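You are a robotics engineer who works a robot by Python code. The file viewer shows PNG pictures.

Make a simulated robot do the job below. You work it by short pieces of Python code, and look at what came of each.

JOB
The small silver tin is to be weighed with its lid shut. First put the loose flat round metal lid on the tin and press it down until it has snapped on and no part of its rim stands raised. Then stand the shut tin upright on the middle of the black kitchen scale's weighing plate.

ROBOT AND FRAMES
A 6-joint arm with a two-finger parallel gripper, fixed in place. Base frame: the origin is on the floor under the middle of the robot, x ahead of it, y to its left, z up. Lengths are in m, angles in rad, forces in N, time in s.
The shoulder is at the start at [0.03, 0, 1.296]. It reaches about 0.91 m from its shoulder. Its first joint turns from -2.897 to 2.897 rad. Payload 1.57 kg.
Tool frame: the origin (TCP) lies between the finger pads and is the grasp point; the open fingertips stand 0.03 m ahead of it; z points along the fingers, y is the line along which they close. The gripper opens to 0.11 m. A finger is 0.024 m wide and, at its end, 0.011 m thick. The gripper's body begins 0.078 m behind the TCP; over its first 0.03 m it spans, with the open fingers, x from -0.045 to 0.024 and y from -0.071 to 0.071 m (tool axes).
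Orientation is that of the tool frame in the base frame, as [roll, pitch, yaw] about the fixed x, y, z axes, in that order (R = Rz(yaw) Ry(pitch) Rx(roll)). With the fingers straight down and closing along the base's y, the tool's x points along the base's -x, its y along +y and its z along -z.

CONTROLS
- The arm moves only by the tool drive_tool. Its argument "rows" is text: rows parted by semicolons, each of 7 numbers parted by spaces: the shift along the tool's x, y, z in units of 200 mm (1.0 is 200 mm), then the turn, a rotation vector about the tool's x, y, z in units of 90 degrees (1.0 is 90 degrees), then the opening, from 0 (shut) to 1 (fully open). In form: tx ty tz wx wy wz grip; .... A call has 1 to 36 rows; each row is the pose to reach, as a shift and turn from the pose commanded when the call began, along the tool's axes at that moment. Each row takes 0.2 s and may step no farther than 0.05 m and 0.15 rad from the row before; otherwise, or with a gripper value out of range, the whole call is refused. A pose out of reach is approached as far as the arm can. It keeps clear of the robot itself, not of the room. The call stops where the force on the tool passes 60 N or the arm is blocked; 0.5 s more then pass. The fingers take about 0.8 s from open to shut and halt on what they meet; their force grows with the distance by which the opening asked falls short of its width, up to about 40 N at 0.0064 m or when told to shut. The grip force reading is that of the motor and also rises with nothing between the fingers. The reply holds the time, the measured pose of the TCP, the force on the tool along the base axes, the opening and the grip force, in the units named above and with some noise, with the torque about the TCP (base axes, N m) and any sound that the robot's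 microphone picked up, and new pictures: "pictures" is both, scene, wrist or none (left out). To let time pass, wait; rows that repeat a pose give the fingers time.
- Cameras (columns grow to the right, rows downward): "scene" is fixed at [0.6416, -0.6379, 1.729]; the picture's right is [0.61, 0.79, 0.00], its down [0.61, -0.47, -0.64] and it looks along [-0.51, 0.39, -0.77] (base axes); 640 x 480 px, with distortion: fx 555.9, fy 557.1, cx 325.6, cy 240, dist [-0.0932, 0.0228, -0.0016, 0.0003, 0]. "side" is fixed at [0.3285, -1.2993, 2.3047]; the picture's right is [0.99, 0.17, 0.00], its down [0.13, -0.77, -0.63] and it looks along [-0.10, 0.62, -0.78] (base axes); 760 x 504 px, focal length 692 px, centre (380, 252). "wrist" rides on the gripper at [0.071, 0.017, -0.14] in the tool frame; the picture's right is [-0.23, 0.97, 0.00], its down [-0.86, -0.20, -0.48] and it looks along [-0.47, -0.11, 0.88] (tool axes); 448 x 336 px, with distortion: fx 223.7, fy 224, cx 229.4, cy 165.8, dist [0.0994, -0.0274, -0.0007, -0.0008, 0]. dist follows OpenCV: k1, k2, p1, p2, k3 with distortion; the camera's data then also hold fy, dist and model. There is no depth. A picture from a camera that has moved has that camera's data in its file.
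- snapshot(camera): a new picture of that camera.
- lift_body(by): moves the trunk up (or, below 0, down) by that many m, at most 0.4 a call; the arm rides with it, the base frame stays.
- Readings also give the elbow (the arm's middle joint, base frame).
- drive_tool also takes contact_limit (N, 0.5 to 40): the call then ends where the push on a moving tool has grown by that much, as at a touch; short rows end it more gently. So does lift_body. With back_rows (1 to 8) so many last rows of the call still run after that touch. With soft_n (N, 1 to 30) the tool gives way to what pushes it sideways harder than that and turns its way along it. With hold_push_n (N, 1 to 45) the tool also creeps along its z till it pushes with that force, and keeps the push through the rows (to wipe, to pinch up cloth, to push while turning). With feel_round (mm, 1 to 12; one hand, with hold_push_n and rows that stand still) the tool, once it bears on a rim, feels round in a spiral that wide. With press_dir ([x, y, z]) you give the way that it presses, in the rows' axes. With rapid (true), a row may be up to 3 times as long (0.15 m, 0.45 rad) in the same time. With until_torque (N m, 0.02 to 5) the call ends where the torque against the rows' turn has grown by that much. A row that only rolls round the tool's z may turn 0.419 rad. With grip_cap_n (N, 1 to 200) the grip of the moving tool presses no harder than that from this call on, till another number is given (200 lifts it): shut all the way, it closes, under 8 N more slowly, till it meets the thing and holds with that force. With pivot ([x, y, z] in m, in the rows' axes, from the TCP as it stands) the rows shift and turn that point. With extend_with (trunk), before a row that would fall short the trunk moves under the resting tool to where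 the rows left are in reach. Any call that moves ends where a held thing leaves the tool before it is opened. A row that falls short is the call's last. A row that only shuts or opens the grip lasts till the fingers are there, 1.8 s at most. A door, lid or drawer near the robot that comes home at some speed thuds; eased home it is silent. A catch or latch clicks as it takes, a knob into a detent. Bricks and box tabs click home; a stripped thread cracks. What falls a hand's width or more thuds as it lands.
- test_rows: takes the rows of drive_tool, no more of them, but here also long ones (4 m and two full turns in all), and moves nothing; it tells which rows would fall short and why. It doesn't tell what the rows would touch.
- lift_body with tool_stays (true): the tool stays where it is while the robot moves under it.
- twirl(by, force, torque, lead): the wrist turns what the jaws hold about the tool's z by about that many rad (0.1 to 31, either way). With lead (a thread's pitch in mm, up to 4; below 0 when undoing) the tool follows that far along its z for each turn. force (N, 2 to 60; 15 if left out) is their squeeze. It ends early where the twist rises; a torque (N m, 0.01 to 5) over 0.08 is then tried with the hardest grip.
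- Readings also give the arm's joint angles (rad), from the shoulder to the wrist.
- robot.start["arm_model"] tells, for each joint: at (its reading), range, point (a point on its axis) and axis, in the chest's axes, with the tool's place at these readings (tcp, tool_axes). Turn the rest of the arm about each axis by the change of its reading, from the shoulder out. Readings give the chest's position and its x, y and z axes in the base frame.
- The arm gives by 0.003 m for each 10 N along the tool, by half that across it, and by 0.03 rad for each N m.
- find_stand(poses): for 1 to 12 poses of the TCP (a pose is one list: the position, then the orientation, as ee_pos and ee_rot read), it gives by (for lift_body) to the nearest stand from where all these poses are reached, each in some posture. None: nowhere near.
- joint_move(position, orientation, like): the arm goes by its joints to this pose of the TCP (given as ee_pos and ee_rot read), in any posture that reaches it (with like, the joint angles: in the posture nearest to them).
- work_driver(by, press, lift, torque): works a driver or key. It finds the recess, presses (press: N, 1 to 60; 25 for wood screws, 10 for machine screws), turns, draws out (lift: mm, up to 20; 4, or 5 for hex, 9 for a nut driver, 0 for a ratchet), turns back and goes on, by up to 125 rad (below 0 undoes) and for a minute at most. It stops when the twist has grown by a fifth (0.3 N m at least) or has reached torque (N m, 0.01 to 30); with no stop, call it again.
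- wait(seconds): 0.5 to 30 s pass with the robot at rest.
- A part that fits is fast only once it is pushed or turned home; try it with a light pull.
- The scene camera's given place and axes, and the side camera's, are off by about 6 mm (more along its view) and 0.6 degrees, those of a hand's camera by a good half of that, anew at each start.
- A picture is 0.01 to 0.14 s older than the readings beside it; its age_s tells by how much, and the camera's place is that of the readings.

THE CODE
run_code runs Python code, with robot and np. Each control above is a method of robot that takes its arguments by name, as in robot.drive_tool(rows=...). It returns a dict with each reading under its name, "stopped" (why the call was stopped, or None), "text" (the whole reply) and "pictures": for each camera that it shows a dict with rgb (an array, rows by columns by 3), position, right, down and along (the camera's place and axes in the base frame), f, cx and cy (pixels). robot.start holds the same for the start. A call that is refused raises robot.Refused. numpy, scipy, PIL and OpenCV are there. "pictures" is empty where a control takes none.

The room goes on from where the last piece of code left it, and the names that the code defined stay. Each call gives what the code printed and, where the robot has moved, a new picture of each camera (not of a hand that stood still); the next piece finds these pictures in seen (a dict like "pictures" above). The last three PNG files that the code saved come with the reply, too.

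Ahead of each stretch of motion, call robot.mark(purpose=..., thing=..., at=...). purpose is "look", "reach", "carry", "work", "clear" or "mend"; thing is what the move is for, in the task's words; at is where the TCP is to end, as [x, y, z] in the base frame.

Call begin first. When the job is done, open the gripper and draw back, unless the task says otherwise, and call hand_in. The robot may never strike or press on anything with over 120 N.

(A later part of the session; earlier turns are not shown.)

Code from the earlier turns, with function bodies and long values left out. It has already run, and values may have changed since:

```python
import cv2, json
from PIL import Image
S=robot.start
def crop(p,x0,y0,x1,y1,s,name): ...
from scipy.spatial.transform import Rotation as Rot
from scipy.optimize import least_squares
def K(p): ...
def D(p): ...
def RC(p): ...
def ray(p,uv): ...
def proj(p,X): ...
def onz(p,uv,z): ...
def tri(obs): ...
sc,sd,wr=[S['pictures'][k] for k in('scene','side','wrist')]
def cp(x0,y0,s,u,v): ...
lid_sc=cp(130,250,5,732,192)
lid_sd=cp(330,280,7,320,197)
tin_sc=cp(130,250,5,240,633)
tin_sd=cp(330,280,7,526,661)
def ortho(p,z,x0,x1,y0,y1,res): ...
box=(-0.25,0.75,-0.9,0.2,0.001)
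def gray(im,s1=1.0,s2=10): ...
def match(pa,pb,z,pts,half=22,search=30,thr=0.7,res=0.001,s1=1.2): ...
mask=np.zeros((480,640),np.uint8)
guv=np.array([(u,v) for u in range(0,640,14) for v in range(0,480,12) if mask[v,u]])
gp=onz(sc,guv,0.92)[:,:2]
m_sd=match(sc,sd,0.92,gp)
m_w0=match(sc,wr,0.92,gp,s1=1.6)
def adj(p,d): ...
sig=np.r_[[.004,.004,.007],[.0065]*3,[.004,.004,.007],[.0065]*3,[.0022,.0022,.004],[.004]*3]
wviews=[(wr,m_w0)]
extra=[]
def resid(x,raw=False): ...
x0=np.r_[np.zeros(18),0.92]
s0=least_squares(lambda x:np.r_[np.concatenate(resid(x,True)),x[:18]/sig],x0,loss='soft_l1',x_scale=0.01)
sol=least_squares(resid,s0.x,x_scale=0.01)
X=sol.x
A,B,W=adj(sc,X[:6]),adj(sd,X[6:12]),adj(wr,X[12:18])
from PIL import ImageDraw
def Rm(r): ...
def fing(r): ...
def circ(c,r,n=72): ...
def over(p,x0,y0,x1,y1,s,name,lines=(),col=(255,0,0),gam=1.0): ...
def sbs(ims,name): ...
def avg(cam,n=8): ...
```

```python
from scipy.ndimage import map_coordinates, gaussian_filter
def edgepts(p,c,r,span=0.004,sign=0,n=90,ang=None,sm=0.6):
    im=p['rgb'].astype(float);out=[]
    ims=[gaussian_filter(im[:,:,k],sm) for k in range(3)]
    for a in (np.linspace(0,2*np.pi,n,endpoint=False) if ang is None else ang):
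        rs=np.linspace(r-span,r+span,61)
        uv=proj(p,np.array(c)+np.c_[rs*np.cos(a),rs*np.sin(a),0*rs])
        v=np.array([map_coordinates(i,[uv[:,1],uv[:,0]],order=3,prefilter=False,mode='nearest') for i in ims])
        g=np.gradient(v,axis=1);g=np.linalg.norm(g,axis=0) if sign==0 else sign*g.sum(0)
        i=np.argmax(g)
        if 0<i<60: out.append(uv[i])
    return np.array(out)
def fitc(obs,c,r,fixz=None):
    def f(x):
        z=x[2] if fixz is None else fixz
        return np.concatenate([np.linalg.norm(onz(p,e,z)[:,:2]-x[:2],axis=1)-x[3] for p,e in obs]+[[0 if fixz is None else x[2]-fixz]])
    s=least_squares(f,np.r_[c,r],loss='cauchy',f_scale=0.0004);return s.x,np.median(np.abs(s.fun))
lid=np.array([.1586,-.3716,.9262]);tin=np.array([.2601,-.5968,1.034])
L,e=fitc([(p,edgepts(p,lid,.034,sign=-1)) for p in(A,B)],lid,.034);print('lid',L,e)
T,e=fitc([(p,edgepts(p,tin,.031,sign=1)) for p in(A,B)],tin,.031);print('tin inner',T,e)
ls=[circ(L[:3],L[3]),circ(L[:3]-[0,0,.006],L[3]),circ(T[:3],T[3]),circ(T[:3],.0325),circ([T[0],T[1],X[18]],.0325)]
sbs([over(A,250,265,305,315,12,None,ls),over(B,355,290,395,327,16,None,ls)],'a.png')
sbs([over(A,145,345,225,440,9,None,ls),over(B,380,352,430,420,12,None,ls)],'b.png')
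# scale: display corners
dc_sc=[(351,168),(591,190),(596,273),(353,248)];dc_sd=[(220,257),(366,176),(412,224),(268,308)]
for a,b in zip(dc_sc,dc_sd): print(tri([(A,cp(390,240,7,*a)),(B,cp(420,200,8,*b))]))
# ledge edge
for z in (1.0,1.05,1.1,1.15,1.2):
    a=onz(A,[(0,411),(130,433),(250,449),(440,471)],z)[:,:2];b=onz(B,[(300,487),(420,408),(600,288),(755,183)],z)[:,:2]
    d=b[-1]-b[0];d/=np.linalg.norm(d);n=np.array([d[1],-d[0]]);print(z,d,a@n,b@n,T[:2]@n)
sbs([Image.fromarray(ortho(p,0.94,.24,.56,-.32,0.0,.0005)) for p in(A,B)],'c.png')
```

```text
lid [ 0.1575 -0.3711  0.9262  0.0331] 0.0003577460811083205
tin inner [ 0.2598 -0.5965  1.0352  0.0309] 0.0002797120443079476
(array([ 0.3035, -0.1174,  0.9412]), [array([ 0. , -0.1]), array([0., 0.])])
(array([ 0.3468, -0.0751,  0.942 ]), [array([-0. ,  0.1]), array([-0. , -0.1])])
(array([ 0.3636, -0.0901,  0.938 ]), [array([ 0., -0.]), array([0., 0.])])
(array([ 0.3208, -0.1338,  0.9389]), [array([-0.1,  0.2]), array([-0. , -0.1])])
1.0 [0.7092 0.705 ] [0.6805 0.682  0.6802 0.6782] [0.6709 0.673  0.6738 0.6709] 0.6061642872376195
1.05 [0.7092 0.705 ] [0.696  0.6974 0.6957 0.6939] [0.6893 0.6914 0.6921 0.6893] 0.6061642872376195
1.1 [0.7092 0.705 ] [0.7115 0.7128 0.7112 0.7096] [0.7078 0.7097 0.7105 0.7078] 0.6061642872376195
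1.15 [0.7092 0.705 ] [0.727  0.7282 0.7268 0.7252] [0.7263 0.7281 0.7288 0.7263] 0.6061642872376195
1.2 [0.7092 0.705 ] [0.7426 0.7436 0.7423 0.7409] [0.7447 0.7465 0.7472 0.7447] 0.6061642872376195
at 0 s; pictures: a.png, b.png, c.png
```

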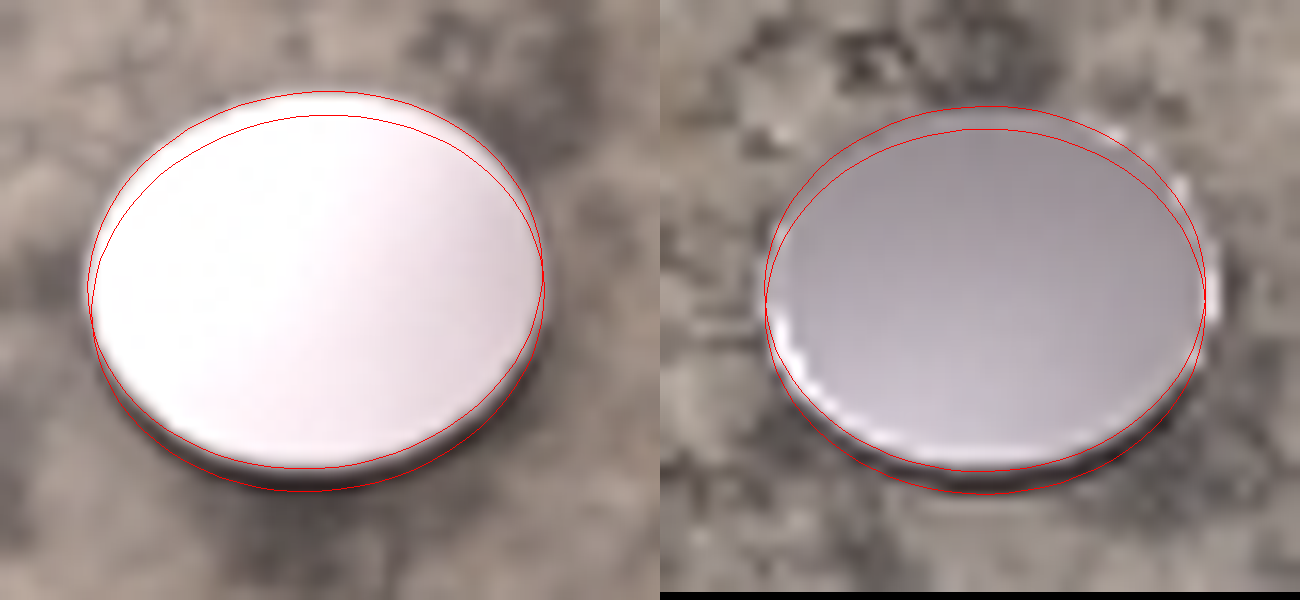

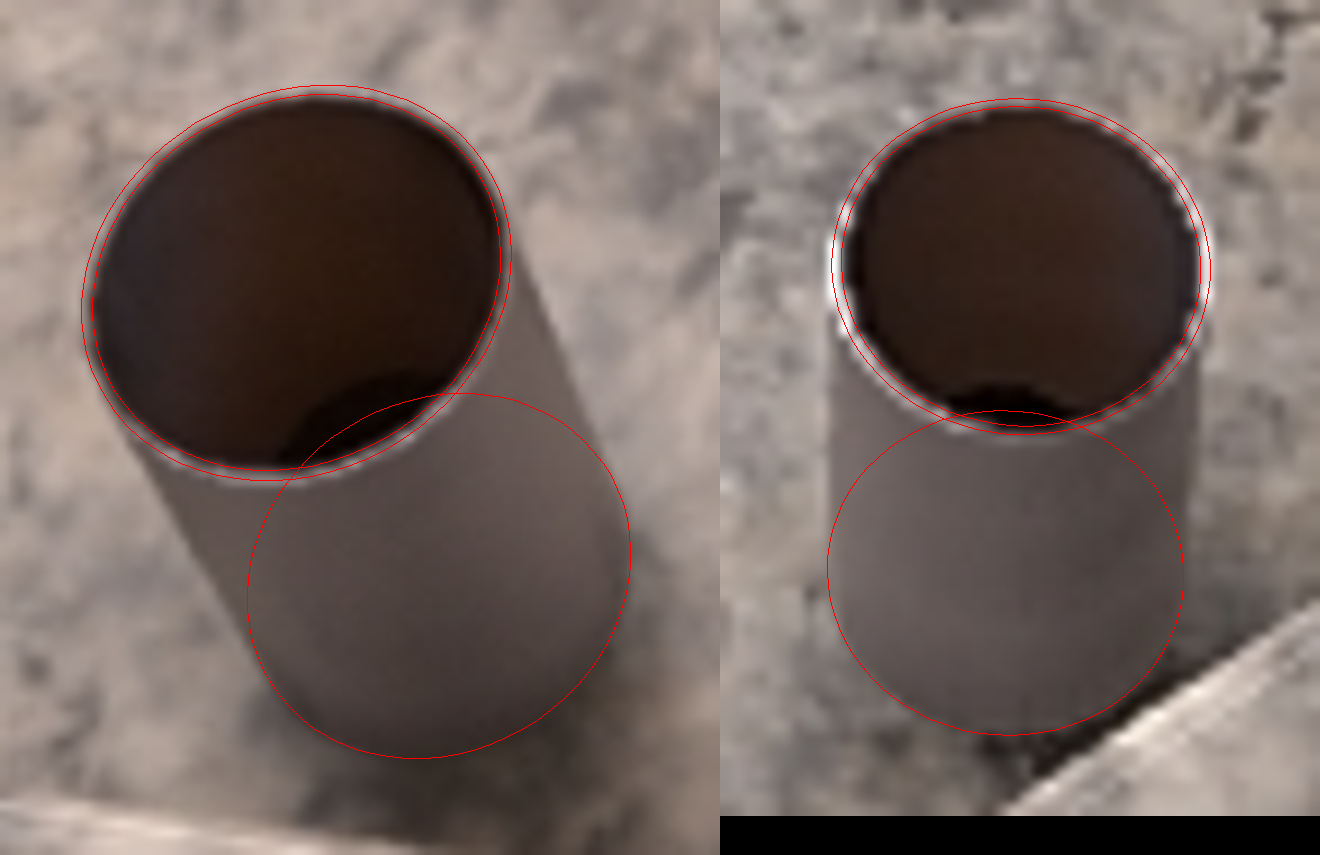

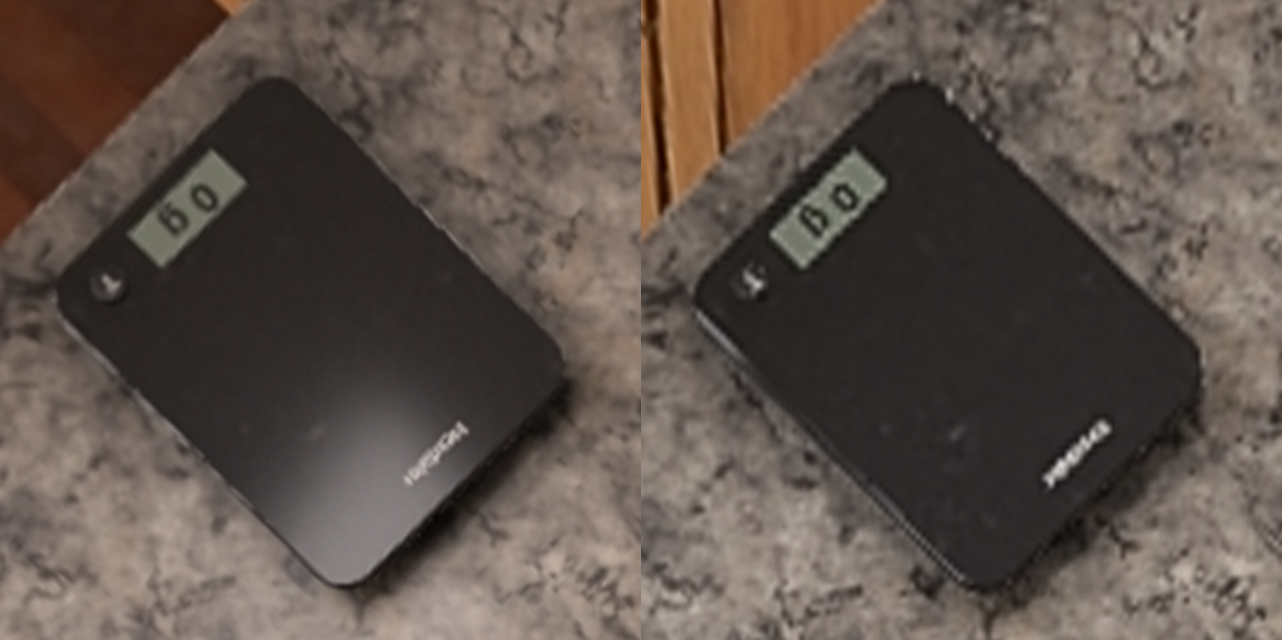

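```python
def Rdown(yaw): return Rot.from_euler('z',yaw).as_matrix()@np.diag([-1.,1,-1])
YAW=-np.pi/4;RG=Rdown(YAW)
cmd={'p':np.array(S['ee_pos']),'R':Rm(S),'g':1.0}
def mkrows(poses,c=None):
    c=c or cmd;out=[]
    for p,R,g in poses:
        t=c['R'].T@(np.array(p)-c['p'])/0.2;w=Rot.from_matrix(c['R'].T@R).as_rotvec()/(np.pi/2)
        out.append(' '.join('%.5f'%v for v in np.r_[t,w,g]))
    return '; '.join(out)
from scipy.special import comb
def bez(ctrl,R1,g1,n,c=None,gfrac=(0,1)):
    c=c or cmd;P=np.array([c['p']]+[np.array(q) for q in ctrl]);m=len(P)-1
    t=np.linspace(0,1,400);C=sum(comb(m,i)*(t**i*(1-t)**(m-i))[:,None]*P[i] for i in range(m+1))
    s=np.r_[0,np.cumsum(np.linalg.norm(np.diff(C,axis=0),axis=1))];rv=Rot.from_matrix(c['R'].T@R1).as_rotvec();out=[]
    for k in range(1,n+1):
        u=k/n;e=.5-.5*np.cos(np.pi*u)
        p=np.array([np.interp(e*s[-1],s,C[:,j]) for j in range(3)])
        ge=np.clip((e-gfrac[0])/(gfrac[1]-gfrac[0]),0,1)
        out.append((p,c['R']@Rot.from_rotvec(rv*e).as_matrix(),c['g']+(g1-c['g'])*ge))
    return out
def go(poses,**kw):
    r=robot.drive_tool(rows=mkrows(poses),**kw)
    cmd['p'],cmd['R'],cmd['g']=np.array(poses[-1][0]),poses[-1][1],poses[-1][2]
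    print(r['text']);print('stopped:',r['stopped'],' err',np.array(r['ee_pos'])-cmd['p'],Rot.from_matrix(Rm(r)@cmd['R'].T).as_rotvec())
    return r
eul=list(Rot.from_matrix(RG).as_euler('xyz'))
# scale outline
for p in (A,B):
    o=ortho(p,0.94,.24,.56,-.32,0.0,.0005)
    g=cv2.GaussianBlur(o,(0,0),2).astype(int);m=((g[:,:,0]<70)|((g[:,:,0]-g[:,:,2])<8)).astype(np.uint8)
    m=cv2.morphologyEx(m,cv2.MORPH_OPEN,cv2.getStructuringElement(cv2.MORPH_ELLIPSE,(13,13)))
    cs,_=cv2.findContours(m,cv2.RETR_EXTERNAL,cv2.CHAIN_APPROX_NONE);c=max(cs,key=cv2.contourArea)
    m2=np.zeros_like(m);cv2.drawContours(m2,[c],0,1,-1);m2=cv2.morphologyEx(m2,cv2.MORPH_OPEN,cv2.getStructuringElement(cv2.MORPH_ELLIPSE,(121,121)))
    cs,_=cv2.findContours(m2,cv2.RETR_EXTERNAL,cv2.CHAIN_APPROX_NONE);(cx,cy),wh,an=cv2.minAreaRect(max(cs,key=cv2.contourArea))
    print(.24+cx*.0005,-cy*.0005,np.array(wh)*.0005,an)
print(robot.find_stand(poses=[[.158,-.371,.951]+eul,[.158,-.371,1.1]+eul,[.26,-.5965,1.1]+eul,[.26,-.5965,1.0]+eul,[.396,-.166,1.02]+eul,[.396,-.166,1.15]+eul])['text'])
hover=np.array([.158,-.371,1.005])
path=bez([[.05,-.38,1.24],[.158,-.371,1.15],hover],RG,0.8,14)
print(robot.test_rows(rows=mkrows(path))['text'])
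```

```text
0.3998138122558594 -0.16978648376464844 [0.2326 0.1665] 45.14360046386719
0.39837501525878904 -0.17312498474121094 [0.2341 0.1708] 45.0
by: None
every row is in reach
at 0 s; pictures: scene, wrist, side
```

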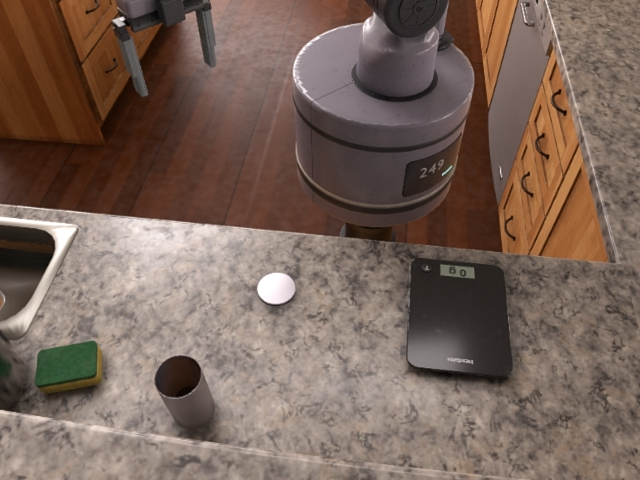

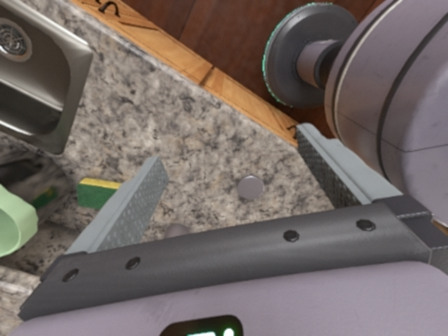

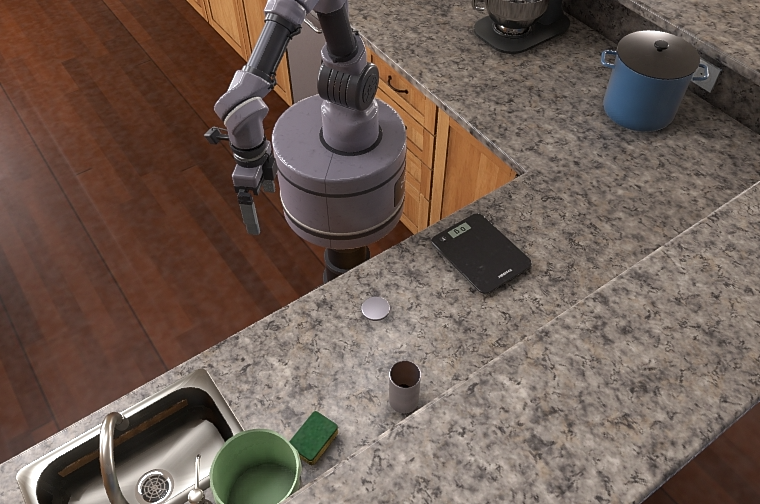

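```python
print(eul)
PP=[[.158,-.371,.951],[.158,-.371,1.1],[.26,-.5965,1.1],[.26,-.5965,1.06],[.26,-.5965,1.0],[.396,-.166,1.15],[.396,-.166,1.02]]
for p in PP:
    print(p,robot.find_stand(poses=[p+[float(e) for e in eul]])['text'],'|',robot.test_rows(rows=mkrows([(hover,RG,.8),(p,RG,.8)]))['text'])
```

```text
[np.float64(3.141592653589793), np.float64(0.0), np.float64(2.356194490192345)]
[0.158, -0.371, 0.951] by: 0.0 | every row is in reach
[0.158, -0.371, 1.1] by: 0.0 | every row is in reach
[0.26, -0.5965, 1.1] by: None | every row is in reach
[0.26, -0.5965, 1.06] by: None | every row is in reach
[0.26, -0.5965, 1.0] by: None | every row is in reach
[0.396, -0.166, 1.15] by: 0.0 | every row is in reach
[0.396, -0.166, 1.02] by: 0.0 | every row is in reach
at 0 s; pictures: scene, wrist, side
```

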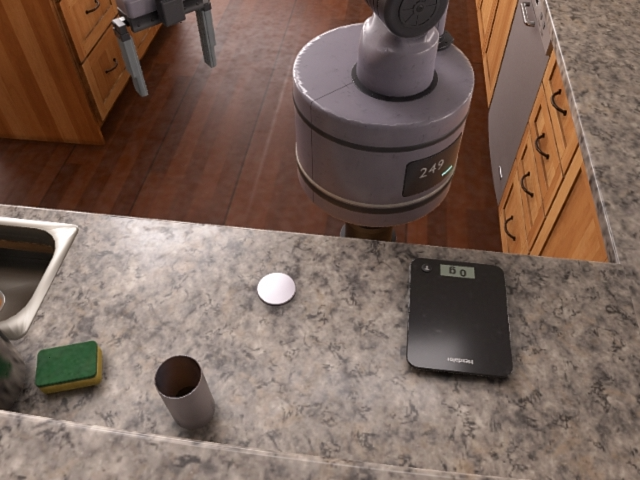

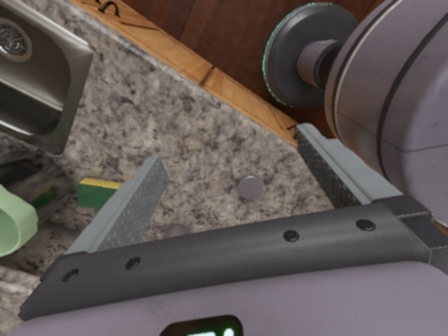

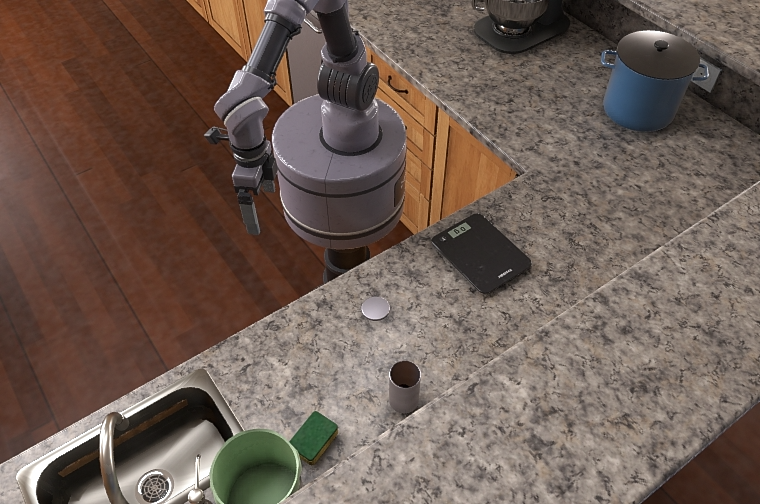

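```python
AM=S['arm_model']
def fk(q,chest):
    R=np.eye(3);t=np.zeros(3);pts=[]
    for i in range(7):
        ax=np.array(AM['axis'][i]);p=np.array(AM['point'][i]);pts.append(R@p+t+chest)
        if not ax.any(): continue
        Ri=Rot.from_rotvec(ax/np.linalg.norm(ax)*(q[i]-AM['at'][i])).as_matrix()
        t=R@(p-Ri@p)+t;R=R@Ri
    return R@np.array(AM['tcp'])+t+chest,R@np.array(AM['tool_axes']).T,np.array(pts)
def ik(p,R,q0,chest):
    def f(q):
        a,b,_=fk(q,chest);return np.r_[a-p,.3*Rot.from_matrix(b@R.T).as_rotvec(),q[2]]
    s=least_squares(f,q0);return s.x,np.abs(s.fun).max()
q=np.array(AM['at']);ch=np.array(S['chest position'])
for p,R,g in path: q,e=ik(p,R,q,ch);print(q,round(e,5))
for p in PP: q,e=ik(np.array(p),RG,q,ch);print(p,q,round(e,5))
```

```text
[ 1.8664  0.1676 -0.      1.9516 -0.3295  1.2001 -2.186 ] 0.0
[ 1.83    0.1627  0.      1.9638 -0.3266  1.1912 -2.1176] 0.0
[ 1.771   0.1586  0.      1.9828 -0.3208  1.173  -2.0059] 0.0
[ 1.6929  0.1612  0.      2.0065 -0.3106  1.1411 -1.8553] 0.0
[ 1.6018  0.1769 -0.      2.0325 -0.2947  1.0908 -1.6739] 0.0
[ 1.5068  0.2113 -0.      2.058  -0.2725  1.0188 -1.4736] 0.0
[ 1.4183  0.2669  0.      2.0804 -0.2447  0.9257 -1.27  ] 0.0
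[ 1.3457  0.3412 -0.      2.0972 -0.2136  0.8178 -1.0789] 0.0
[ 1.2937  0.4269  0.      2.1067 -0.1823  0.7056 -0.9126] 0.0
[ 1.2618  0.5138 -0.      2.1089 -0.154   0.6015 -0.7781] 0.0
[ 1.2456  0.5915  0.      2.1054 -0.1309  0.5149 -0.6769] 0.0
[ 1.2394  0.6522  0.      2.0993 -0.1143  0.4514 -0.6074] 0.0
[ 1.2379  0.6906  0.      2.0939 -0.1043  0.4131 -0.5671] 0.0
[ 1.2378  0.7037 -0.      2.0918 -0.101   0.4004 -0.5539] 0.0
[0.158, -0.371, 0.951] [ 1.2378  0.8535 -0.      2.0537 -0.0679  0.2709 -0.5209] 0.0
[0.158, -0.371, 1.1] [ 1.2378  0.4623 -0.      2.0919 -0.1756  0.6818 -0.6282] 0.0
[0.26, -0.5965, 1.1] [ 1.2022  1.1333  0.      0.7572 -0.4303  1.4851 -0.8473] 0.0
[0.26, -0.5965, 1.06] [ 1.2022  1.1866 -0.      0.7764 -0.3964  1.3937 -0.8134] 0.0
[0.26, -0.5965, 1.0] [ 1.2022  1.2918  0.      0.7526 -0.3608  1.2926 -0.7778] 0.0
[0.396, -0.166, 1.15] [ 0.4239  0.3764 -0.      2.021  -0.2273  0.8666  0.1339] 0.0
[0.396, -0.166, 1.02] [ 0.4239  0.6777  0.      2.0605 -0.1183  0.467   0.2428] 0.0
at 0 s; pictures: none, as the robot has not moved
```

```python
robot.mark(purpose="reach",thing="flat round metal lid",at=[.158,-.371,.952])
r1=go(path)
```

```text
time: 3.2
ee_pos: [0.1584, -0.3707, 1.0061]
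ee_rot: [3.136, -0.004, 2.355]
contact_force: [-0.9, 0.0, -0.5]
torque: [0.0, 0.04, 0.0]
width: 0.0898
grasp_force: 0.0
joint angles: [1.239, 0.703, 0.0, 2.087, -0.099, 0.412, -0.562]
elbow: [0.1124, -0.2359, 1.5366]
joints allow a turn about the tool's z of: [3.491, -2.443]
trunk travel left (down, up): [-0.289, 0.301]
chest position: [-0.0001, -0.0008, 1.2957]
chest axes: [[1.0, 0.0, 0.0], [0.0, 1.0, 0.0], [0.0, 0.0, 1.0]]
stopped: None  err [0.0004 0.0003 0.0011] [ 0.0068 -0.0011 -0.0012]
at 3 s; pictures: scene, wrist, side
```

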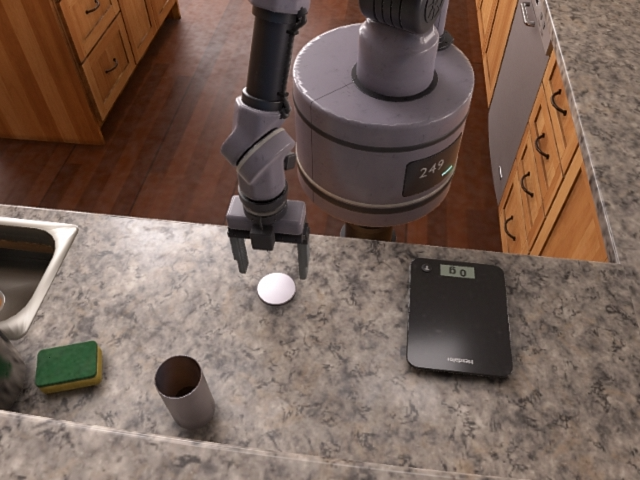

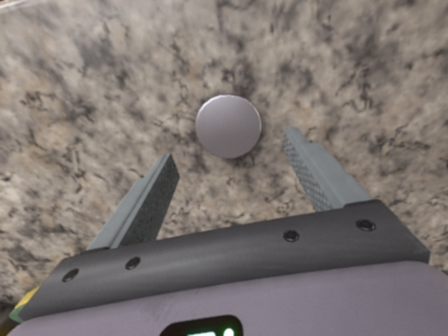

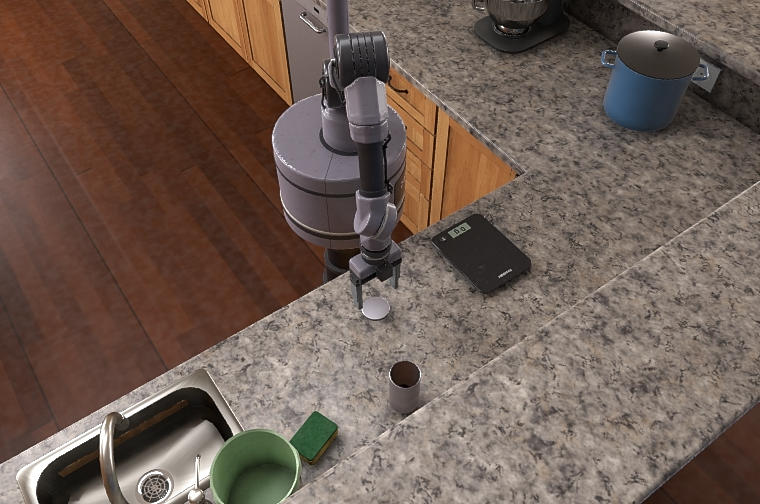

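```python
seen1=dict(seen);w1=seen1['wrist'];print({k:v for k,v in w1.items() if k!='rgb'})
def wmask(uv,extra_polys=()):
    m=np.ones((336,448),np.uint8)
    cv2.fillPoly(m,[np.array([(0,290),(60,245),(125,185),(150,145),(185,145),(192,180),(170,230),(305,205),(275,150),(278,115),(325,120),(390,190),(448,200),(448,336),(0,336)])],0)
    for P in extra_polys: cv2.fillPoly(m,[np.int32(P)],0)
    m=cv2.erode(m,np.ones((25,25),np.uint8),borderValue=0)
    u=np.clip(np.round(uv).astype(int),0,[447,335]);return m[u[:,1],u[:,0]]>0
mask2=np.zeros((480,640),np.uint8)
cv2.fillPoly(mask2,[np.array([(100,226),(400,254),(620,278),(620,464),(480,462),(50,410),(45,330)])],1)
cv2.rectangle(mask2,(395,240),(525,395),0,-1);cv2.circle(mask2,(276,290),32,0,-1);cv2.rectangle(mask2,(142,343),(230,450),0,-1);cv2.rectangle(mask2,(22,330),(115,405),0,-1)
gp2=onz(A,np.array([(u,v) for u in range(0,640,10) for v in range(0,480,8) if mask2[v,u]]),0.92)[:,:2]
def addview(w,polys=()):
    m=match(A,adj(w,X[12:18]),X[18],gp2,half=14,search=10,s1=1.5,thr=0.8);m=m[wmask(m[:,2:4],polys)];print('matches',len(m));wviews.append((w,m))
def refit():
    global X,A,B
    s0=least_squares(lambda x:np.r_[np.concatenate(resid(x,True)),x[:18]/sig],X,loss='soft_l1',x_scale=0.01)
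    sol=least_squares(resid,s0.x,x_scale=0.01);X=sol.x
    print(X,np.sqrt(np.diag(np.linalg.inv(sol.jac.T@sol.jac))));print([round(float(np.median(np.abs(r))),2) for r in resid(X,True)])
    A,B=adj(sc,X[:6]),adj(sd,X[6:12])
addview(w1,[proj(adj(w1,X[12:18]),circ(L[:3],.036))]);refit()
W1=adj(w1,X[12:18])
lid=tri([(A,lid_sc),(B,lid_sd)])[0];tin=tri([(A,tin_sc),(B,tin_sd)])[0];print(lid,tin)
print(tri([(A,lid_sc),(B,lid_sd),(W1,np.array([228.,126.5]))]))
ls=[circ(lid,.034),circ(lid-[0,0,.006],.034)]
over(W1,140,70,330,200,6,'a.png',ls+fing(r1))
over(W1,185,85,275,170,11,'c.png')
sbs([over(adj(seen1['scene'],X[:6]),220,215,320,315,7,None,ls+fing(r1)),over(adj(seen1['side'],X[6:12]),340,255,410,325,10,None,ls+fing(r1))],'b.png')
```

```text
{'position': array([ 0.1193, -0.3084,  1.146 ]), 'right': array([0.8498, 0.5272, 0.0038]), 'down': array([ 0.4627, -0.7491,  0.474 ]), 'along': array([ 0.2528, -0.401 , -0.8805]), 'f': 223.7, 'cx': 229.4, 'cy': 165.8, 'fy': 224.0, 'dist': array([ 0.0994, -0.0274, -0.0007, -0.0008,  0.    ]), 'model': 'radial', 'age_s': 0.048}
matches 130
[ 0.0006  0.0004 -0.0049 -0.0116  0.0023  0.001   0.0011 -0.0017 -0.0039  0.0018 -0.0015  0.0021  0.0021 -0.0028 -0.0016  0.0064 -0.0017 -0.0008
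  0.9174] [0.0013 0.0019 0.0021 0.0009 0.0016 0.0019 0.0021 0.002  0.0024 0.0009 0.0016 0.0019 0.0008 0.0014 0.0022 0.0009 0.0012 0.0021 0.0025]
[0.08, 0.18, 0.17]
[ 0.158  -0.369   0.9222] [ 0.2601 -0.5958  1.0308]
(array([ 0.1573, -0.3679,  0.9202]), [array([0.4, 0.1]), array([-0.2, -0. ]), array([-0.2,  0.4])])
at 3 s; pictures: a.png, c.png, b.png
```

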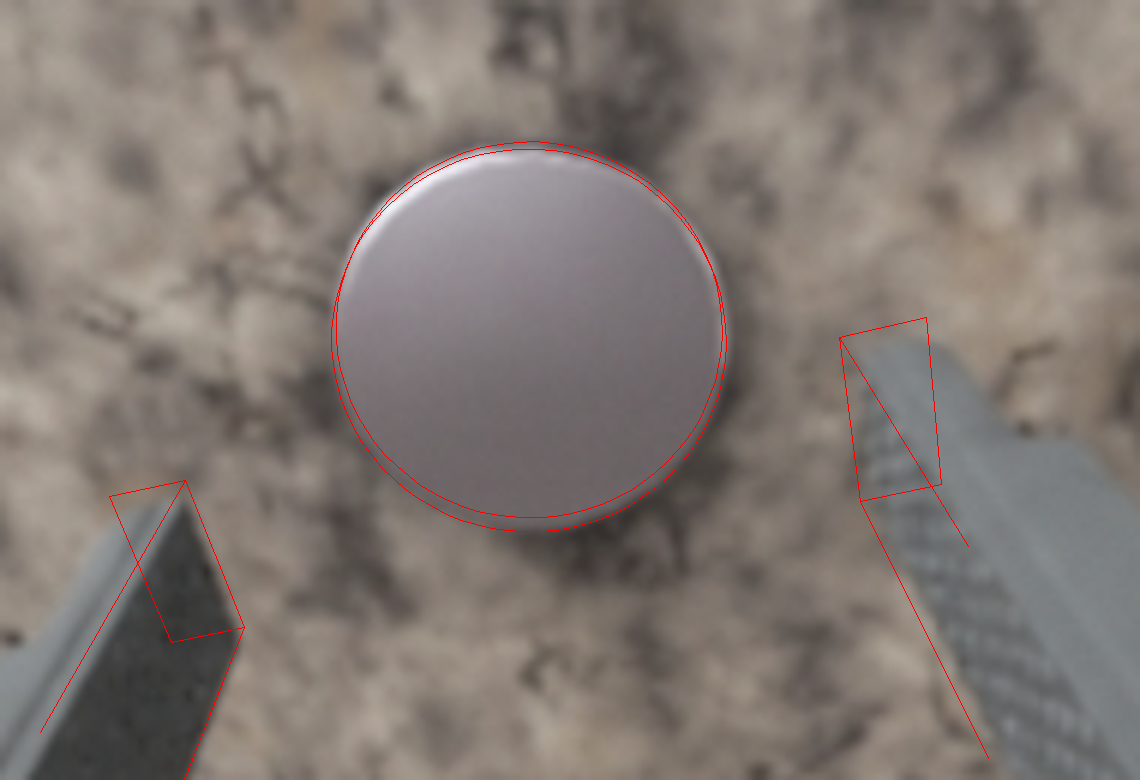

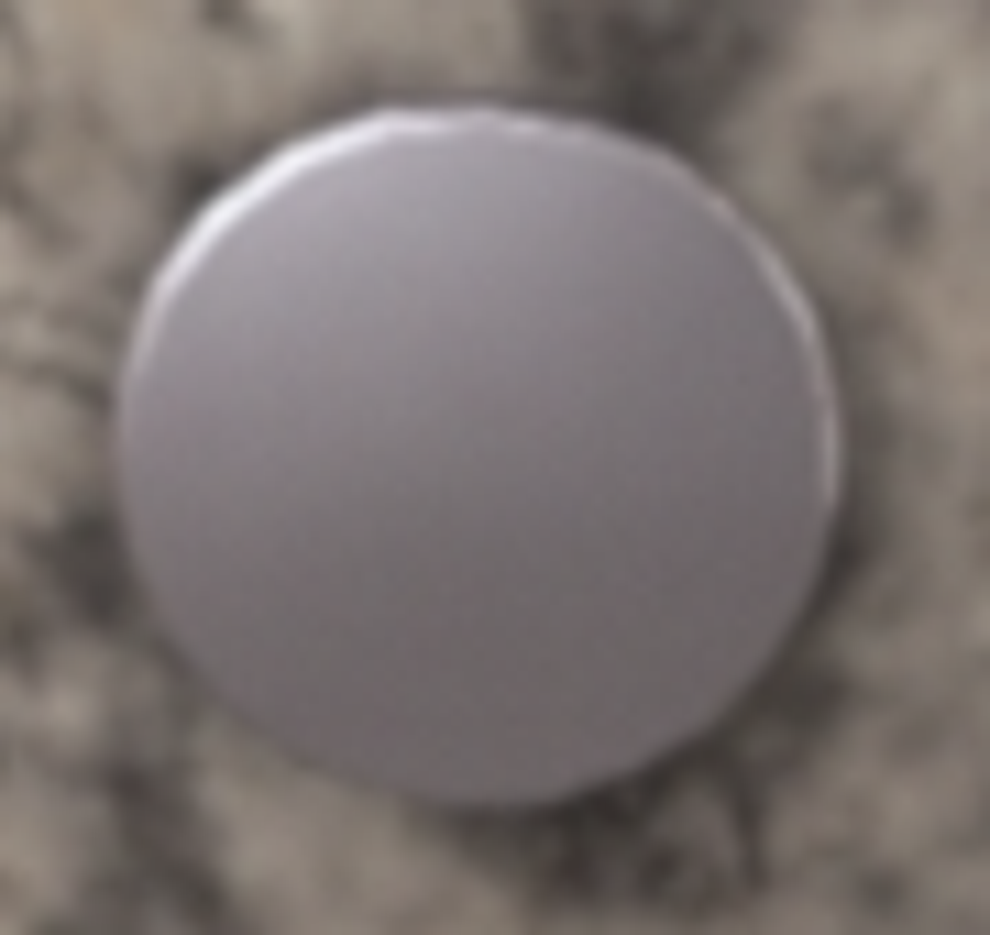

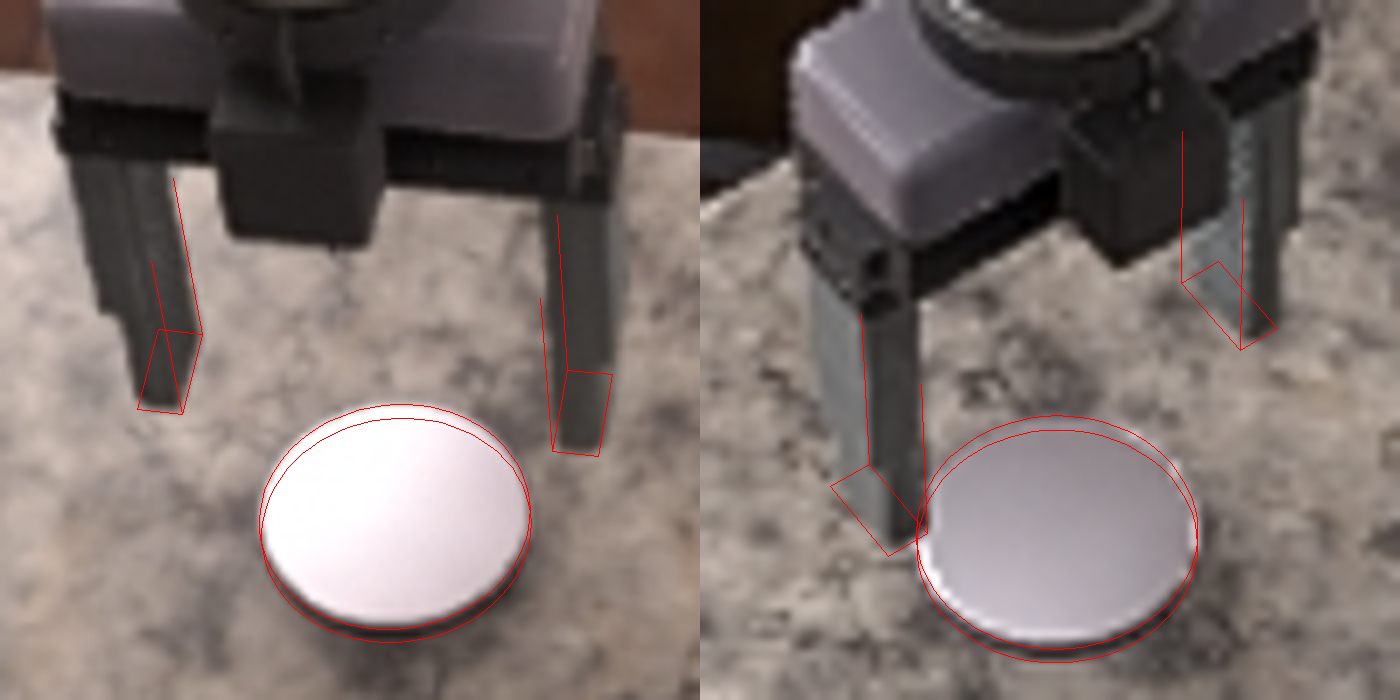

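```python
def tp(r,v): return np.array(r['ee_pos'])+Rm(r)@np.array(v)
fobs=[]
h=r1['width']/2;hw=.0113;tz=.0295
for v,uv in (((hw,-h,tz),(186,500)),((-hw,-h,tz),(241,632)),((hw,h,tz),(858,357)),((-hw,h,tz),(868,510))): fobs.append((w1,12,tp(r1,v),cp(140,70,6,*uv),1.0))
for v,uv in (((-hw,-h,tz),(180,406)),((hw,-h,tz),(199,335)),((-hw,h,tz),(558,451))): fobs.append((sc,0,tp(r1,v),cp(220,215,7,*uv),0.6))
for v,uv in (((hw,h,tz),(490,280)),((-hw,h,tz),(548,342))): fobs.append((sd,6,tp(r1,v),cp(340,255,10,*uv),0.6))
h=S['width']/2
for v,uv in (((-hw,-h,tz),(386,757)),((-hw,h,tz),(893,545)),((hw,h,tz),(837,495))): fobs.append((sc,0,tp(S,v),cp(100,0,8,*uv),0.6))
extra[:]=[lambda x:np.concatenate([(proj(adj(p,x[i:i+6]),P)[0]-uv)/s for p,i,P,uv,s in fobs])]
refit();print(extra[0](X))
W1=adj(w1,X[12:18])
lid=tri([(A,lid_sc),(B,lid_sd)])[0];tin=tri([(A,tin_sc),(B,tin_sd)])[0];print(lid,tin)
ew=np.array([cp(185,85,11,*q) for q in [(480,103),(370,115),(210,205),(140,330),(117,440),(135,570),(210,700),(350,785),(490,810),(640,772),(760,670),(825,550),(843,440),(815,310),(735,200),(620,132)]])
Lw,e=fitc([(W1,ew)],lid,.034,fixz=X[18]+.004);print(Lw,e)
print(fitc([(A,edgepts(A,lid,.034,sign=-1))],lid,.034,fixz=X[18]+.0055))
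```

```text
[ 0.0019  0.0003 -0.0028 -0.0119  0.0005 -0.0014  0.0026 -0.001  -0.0021  0.0019 -0.0031 -0.0005  0.0012 -0.0043 -0.0005  0.0066 -0.0001 -0.0036
  0.9157] [0.0009 0.001  0.0008 0.0009 0.001  0.0009 0.0017 0.0015 0.0012 0.0009 0.0011 0.001  0.0004 0.0004 0.0005 0.0005 0.0006 0.001  0.0005]
[0.08, 0.18, 0.16, 0.6]
[ 0.5706 -0.6687  0.4889  0.5553 -1.6057 -0.3747 -0.1053 -0.0597  0.6277  0.7672  0.8494 -0.2992 -1.0476 -0.7503 -0.4786  0.3049 -0.874   0.4772
  1.094  -0.9406 -0.805  -0.0047 -0.7188  0.0569]
[ 0.157  -0.3687  0.9205] [ 0.2598 -0.5952  1.029 ]
[ 0.1572 -0.3684  0.9197  0.0343] 0.00021960163323975906
(array([ 0.1564, -0.3686,  0.9212,  0.0333]), np.float64(0.0002344791710489763))
at 3 s; pictures: none, as the robot has not moved
```

```python
robot.mark(purpose="reach",thing="flat round metal lid",at=[.157,-.3685,.946])
gx,gy=.1568,-.3688
r=go(bez([[gx,gy,.954]],RG,0.72,5))
print('---')
r2=go([([gx,gy,z],RG,0.72) for z in np.arange(.953,.9405,-.001)],contact_limit=2.5)
```

```text
time: 4.5
ee_pos: [0.1571, -0.368, 0.9539]
ee_rot: [-3.141, 0.001, 2.353]
contact_force: [-0.1, -0.5, 1.1]
torque: [-0.01, 0.03, -0.01]
width: 0.0801
grasp_force: 0.1
joint angles: [1.239, 0.843, 0.0, 2.065, -0.07, 0.271, -0.518]
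elbow: [0.1234, -0.2663, 1.4962]
joints allow a turn about the tool's z of: [3.491, -2.443]
trunk travel left (down, up): [-0.289, 0.301]
chest position: [0.0, -0.0008, 1.2956]
chest axes: [[1.0, 0.0, 0.0], [0.0, 1.0, 0.0], [0.0, 0.0, 1.0]]
stopped: None  err [ 0.0003  0.0008 -0.0001] [-0.0011 -0.0003 -0.0032]
---
time: 7.3
ee_pos: [0.157, -0.3671, 0.9447]
ee_rot: [-3.141, 0.001, 2.353]
contact_force: [-0.4, 0.6, 0.5]
torque: [0.04, 0.02, -0.02]
width: 0.0801
grasp_force: 0.0
joint angles: [1.239, 0.869, 0.0, 2.058, -0.063, 0.248, -0.513]
elbow: [0.1247, -0.268, 1.4884]
joints allow a turn about the tool's z of: [3.491, -2.443]
trunk travel left (down, up): [-0.289, 0.301]
chest position: [0.0, -0.0007, 1.2956]
chest axes: [[1.0, 0.0, 0.0], [0.0, 1.0, 0.0], [0.0, 0.0, 1.0]]
stopped in row 12: the force on the tool changed by as much as was asked; the commanded pose now lies on the row's line, as far along as the tool got
stopped: stopped in row 12: the force on the tool changed by as much as was asked; the commanded pose now lies on the row's line, as far along as the tool got  err [0.0002 0.0017 0.0037] [-0.0011 -0.0003 -0.0032]
at 7 s; pictures: scene, wrist, side
```

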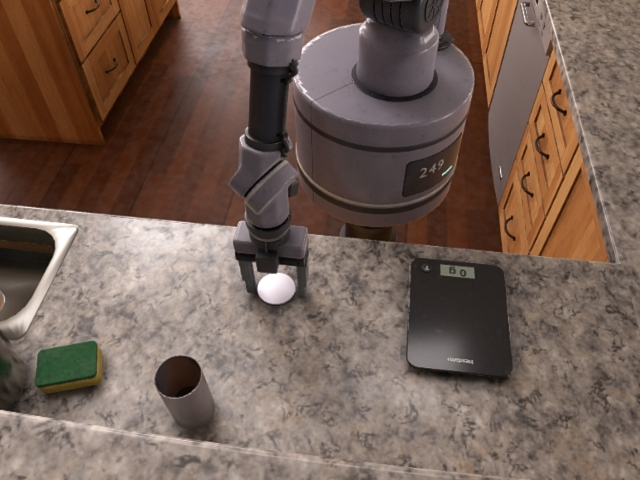

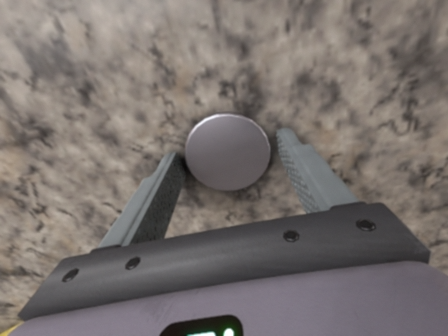

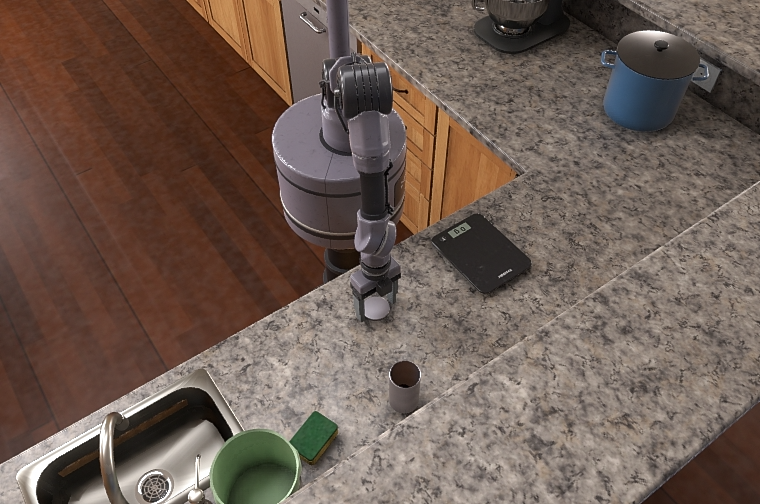

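```python
w2=seen['wrist']
cmd['p']=np.array([gx,gy,.9447])
robot.mark(purpose="reach",thing="flat round metal lid",at=[gx,gy,.9453])
r3=go([([gx,gy,.9453],RG,0.68),([gx,gy,.9453],RG,0.0)],grip_cap_n=22,pictures='both')
w3=r3['pictures']['wrist']
sbs([over(adj(w2,X[12:18]),150,95,310,215,5,None,fing(r2)),over(adj(w3,X[12:18]),150,95,310,215,5,None,fing(r3))],'a.png')
over(r3['pictures']['scene'],235,255,320,315,12,'b.png')
```

```text
time: 8.8
ee_pos: [0.1572, -0.3679, 0.9455]
ee_rot: [-3.141, 0.001, 2.353]
contact_force: [0.6, -0.2, -0.2]
torque: [0.03, 0.03, 0.02]
width: 0.0678
grasp_force: 20.0
joint angles: [1.239, 0.866, 0.0, 2.059, -0.066, 0.25, -0.511]
elbow: [0.1231, -0.2703, 1.4896]
joints allow a turn about the tool's z of: [3.491, -2.443]
trunk travel left (down, up): [-0.289, 0.301]
chest position: [0.0, -0.0008, 1.2956]
chest axes: [[1.0, 0.0, 0.0], [0.0, 1.0, 0.0], [0.0, 0.0, 1.0]]
stopped: None  err [0.0004 0.0009 0.0002] [-0.0011 -0.0003 -0.0032]
at 9 s; pictures: scene, wrist, side, a.png, b.png
```

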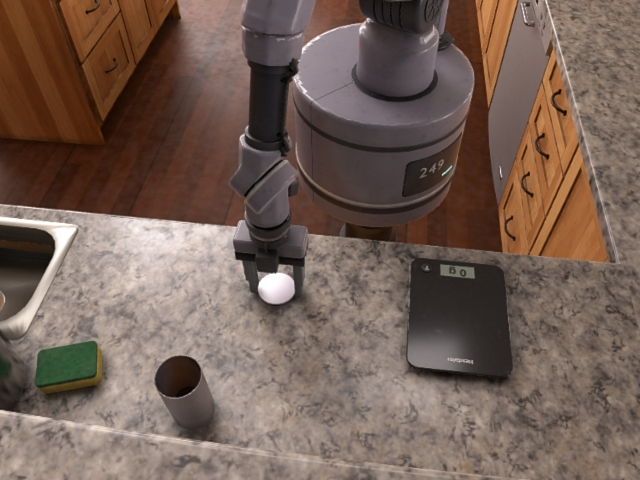

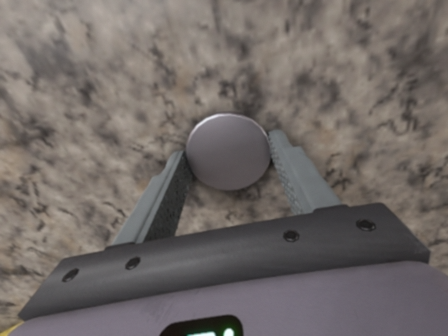

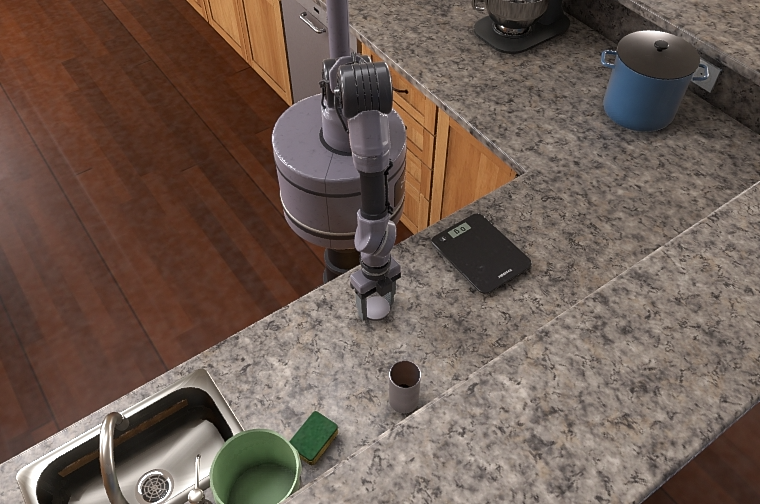

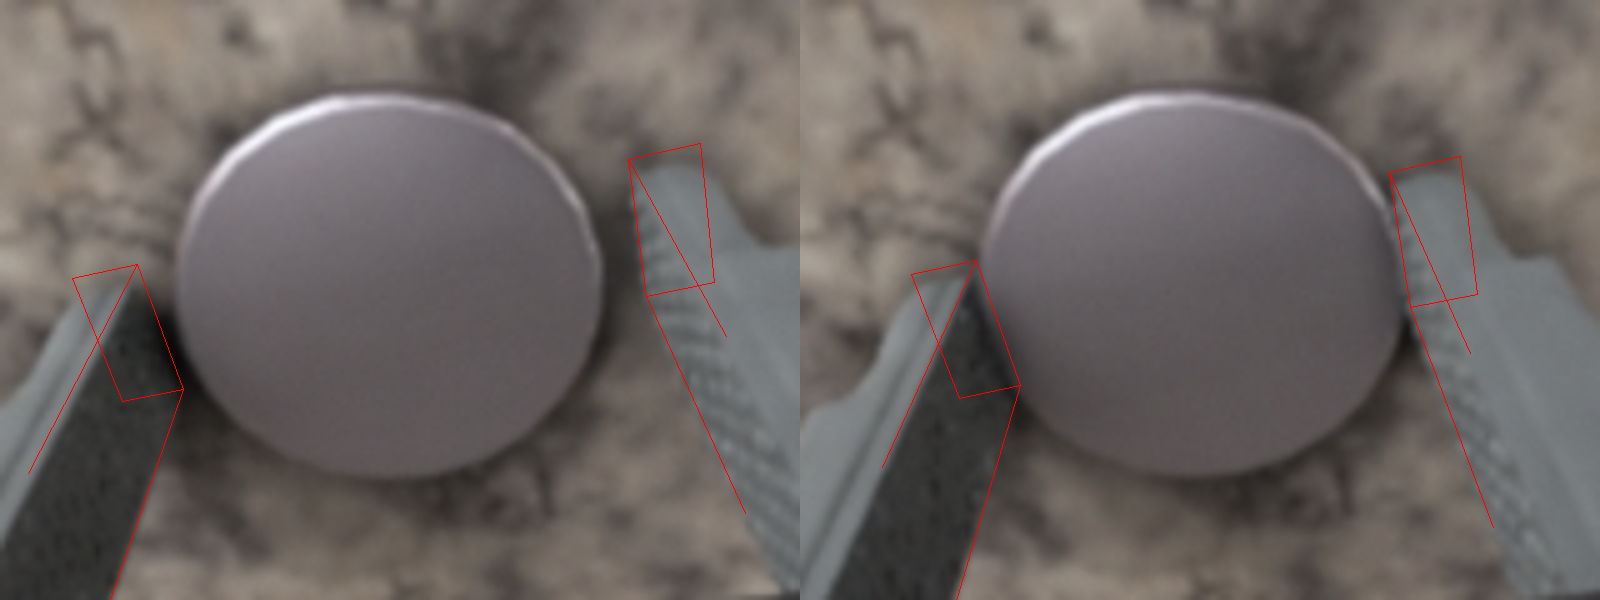

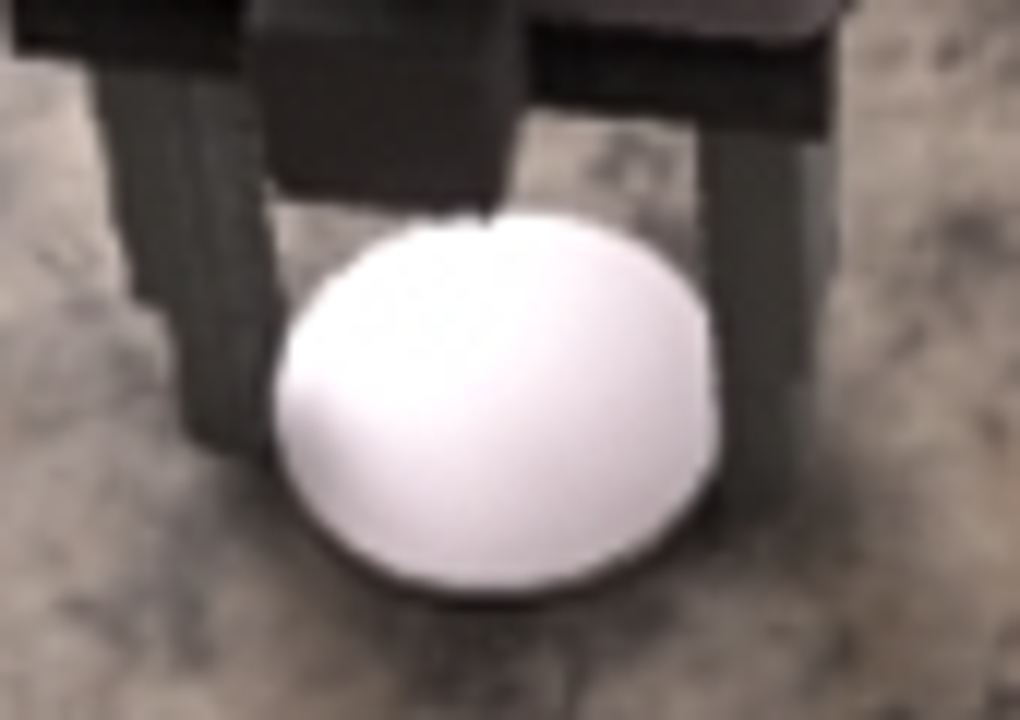

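```python
addview(w2,[proj(adj(w2,X[12:18]),circ(lid,.036))])
extra.append(lambda x:np.array([(x[18]-.9149)/.0005]))
refit()
lid=tri([(A,lid_sc),(B,lid_sd)])[0];tin=tri([(A,tin_sc),(B,tin_sd)])[0];print(lid,tin)
T,e=fitc([(p,edgepts(p,tin,.031,sign=1)) for p in(A,B)],tin,.031);print('tin inner',T,e)
tx,ty=tin[:2]
path=bez([[gx,gy,1.12],[.2,-.46,1.15],[tx,ty,1.15],[tx,ty,1.092]],RG,0.0,17)
for p,_,_ in path: print(p,round(np.linalg.norm(p[:2]-tin[:2]),3))
print(robot.test_rows(rows=mkrows(path))['text'])
robot.mark(purpose="carry",thing="flat round metal lid",at=[float(tx),float(ty),1.058])
r4=go(path)
```

```text
matches 58
[ 0.002   0.0001 -0.0029 -0.0123  0.0004 -0.0014  0.0022 -0.0011 -0.0023  0.0017 -0.0028 -0.0005  0.0015 -0.0047 -0.0004  0.0061 -0.0004 -0.0036
  0.9154] [0.0009 0.0009 0.0008 0.0009 0.001  0.0009 0.0017 0.0015 0.0011 0.0009 0.0011 0.001  0.0004 0.0004 0.0004 0.0005 0.0006 0.001  0.0004]
[0.08, 0.19, 0.23, 0.25, 0.51, 0.93]
[ 0.1571 -0.3686  0.9201] [ 0.2598 -0.5951  1.0288]
tin inner [ 0.2595 -0.5948  1.03    0.0311] 0.0002964230607127409
[ 0.1568 -0.3688  0.9486] 0.249
[ 0.1569 -0.369   0.9583] 0.248
[ 0.1573 -0.3698  0.9742] 0.248
[ 0.1584 -0.3721  0.9955] 0.245
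[ 0.1608 -0.3773  1.0212] 0.239
[ 0.1653 -0.387   1.0494] 0.229
[ 0.1728 -0.4031  1.0774] 0.211
[ 0.1834 -0.4261  1.1014] 0.185
[ 0.1963 -0.4543  1.1187] 0.154
[ 0.2102 -0.4847  1.129 ] 0.121
[ 0.2238 -0.5147  1.1331] 0.088
[ 0.2362 -0.5422  1.1319] 0.058
[ 0.2467 -0.5656  1.1262] 0.032
[ 0.2544 -0.583   1.1165] 0.013
[ 0.2586 -0.5924  1.1046] 0.003
[ 0.2597 -0.595   1.0953] 0.0
[ 0.2598 -0.5951  1.092 ] 0.0
every row is in reach
time: 12.5
ee_pos: [0.2601, -0.5954, 1.0903]
ee_rot: [-3.141, 0.001, 2.353]
contact_force: [0.2, 0.4, 1.3]
torque: [-0.01, 0.01, 0.01]
width: 0.0678
grasp_force: 19.1
joint angles: [1.201, 1.138, 0.0, 0.775, -0.421, 1.457, -0.834]
elbow: [0.148, -0.3044, 1.4059]
joints allow a turn about the tool's z of: [3.84, -2.094]
trunk travel left (down, up): [-0.289, 0.301]
chest position: [0.0001, -0.0009, 1.2956]
chest axes: [[1.0, 0.0, -0.0001], [0.0, 1.0, 0.0001], [0.0001, -0.0001, 1.0]]
stopped: None  err [ 0.0003 -0.0003 -0.0017] [-0.0011 -0.0003 -0.0032]
at 13 s; pictures: scene, wrist, side
```

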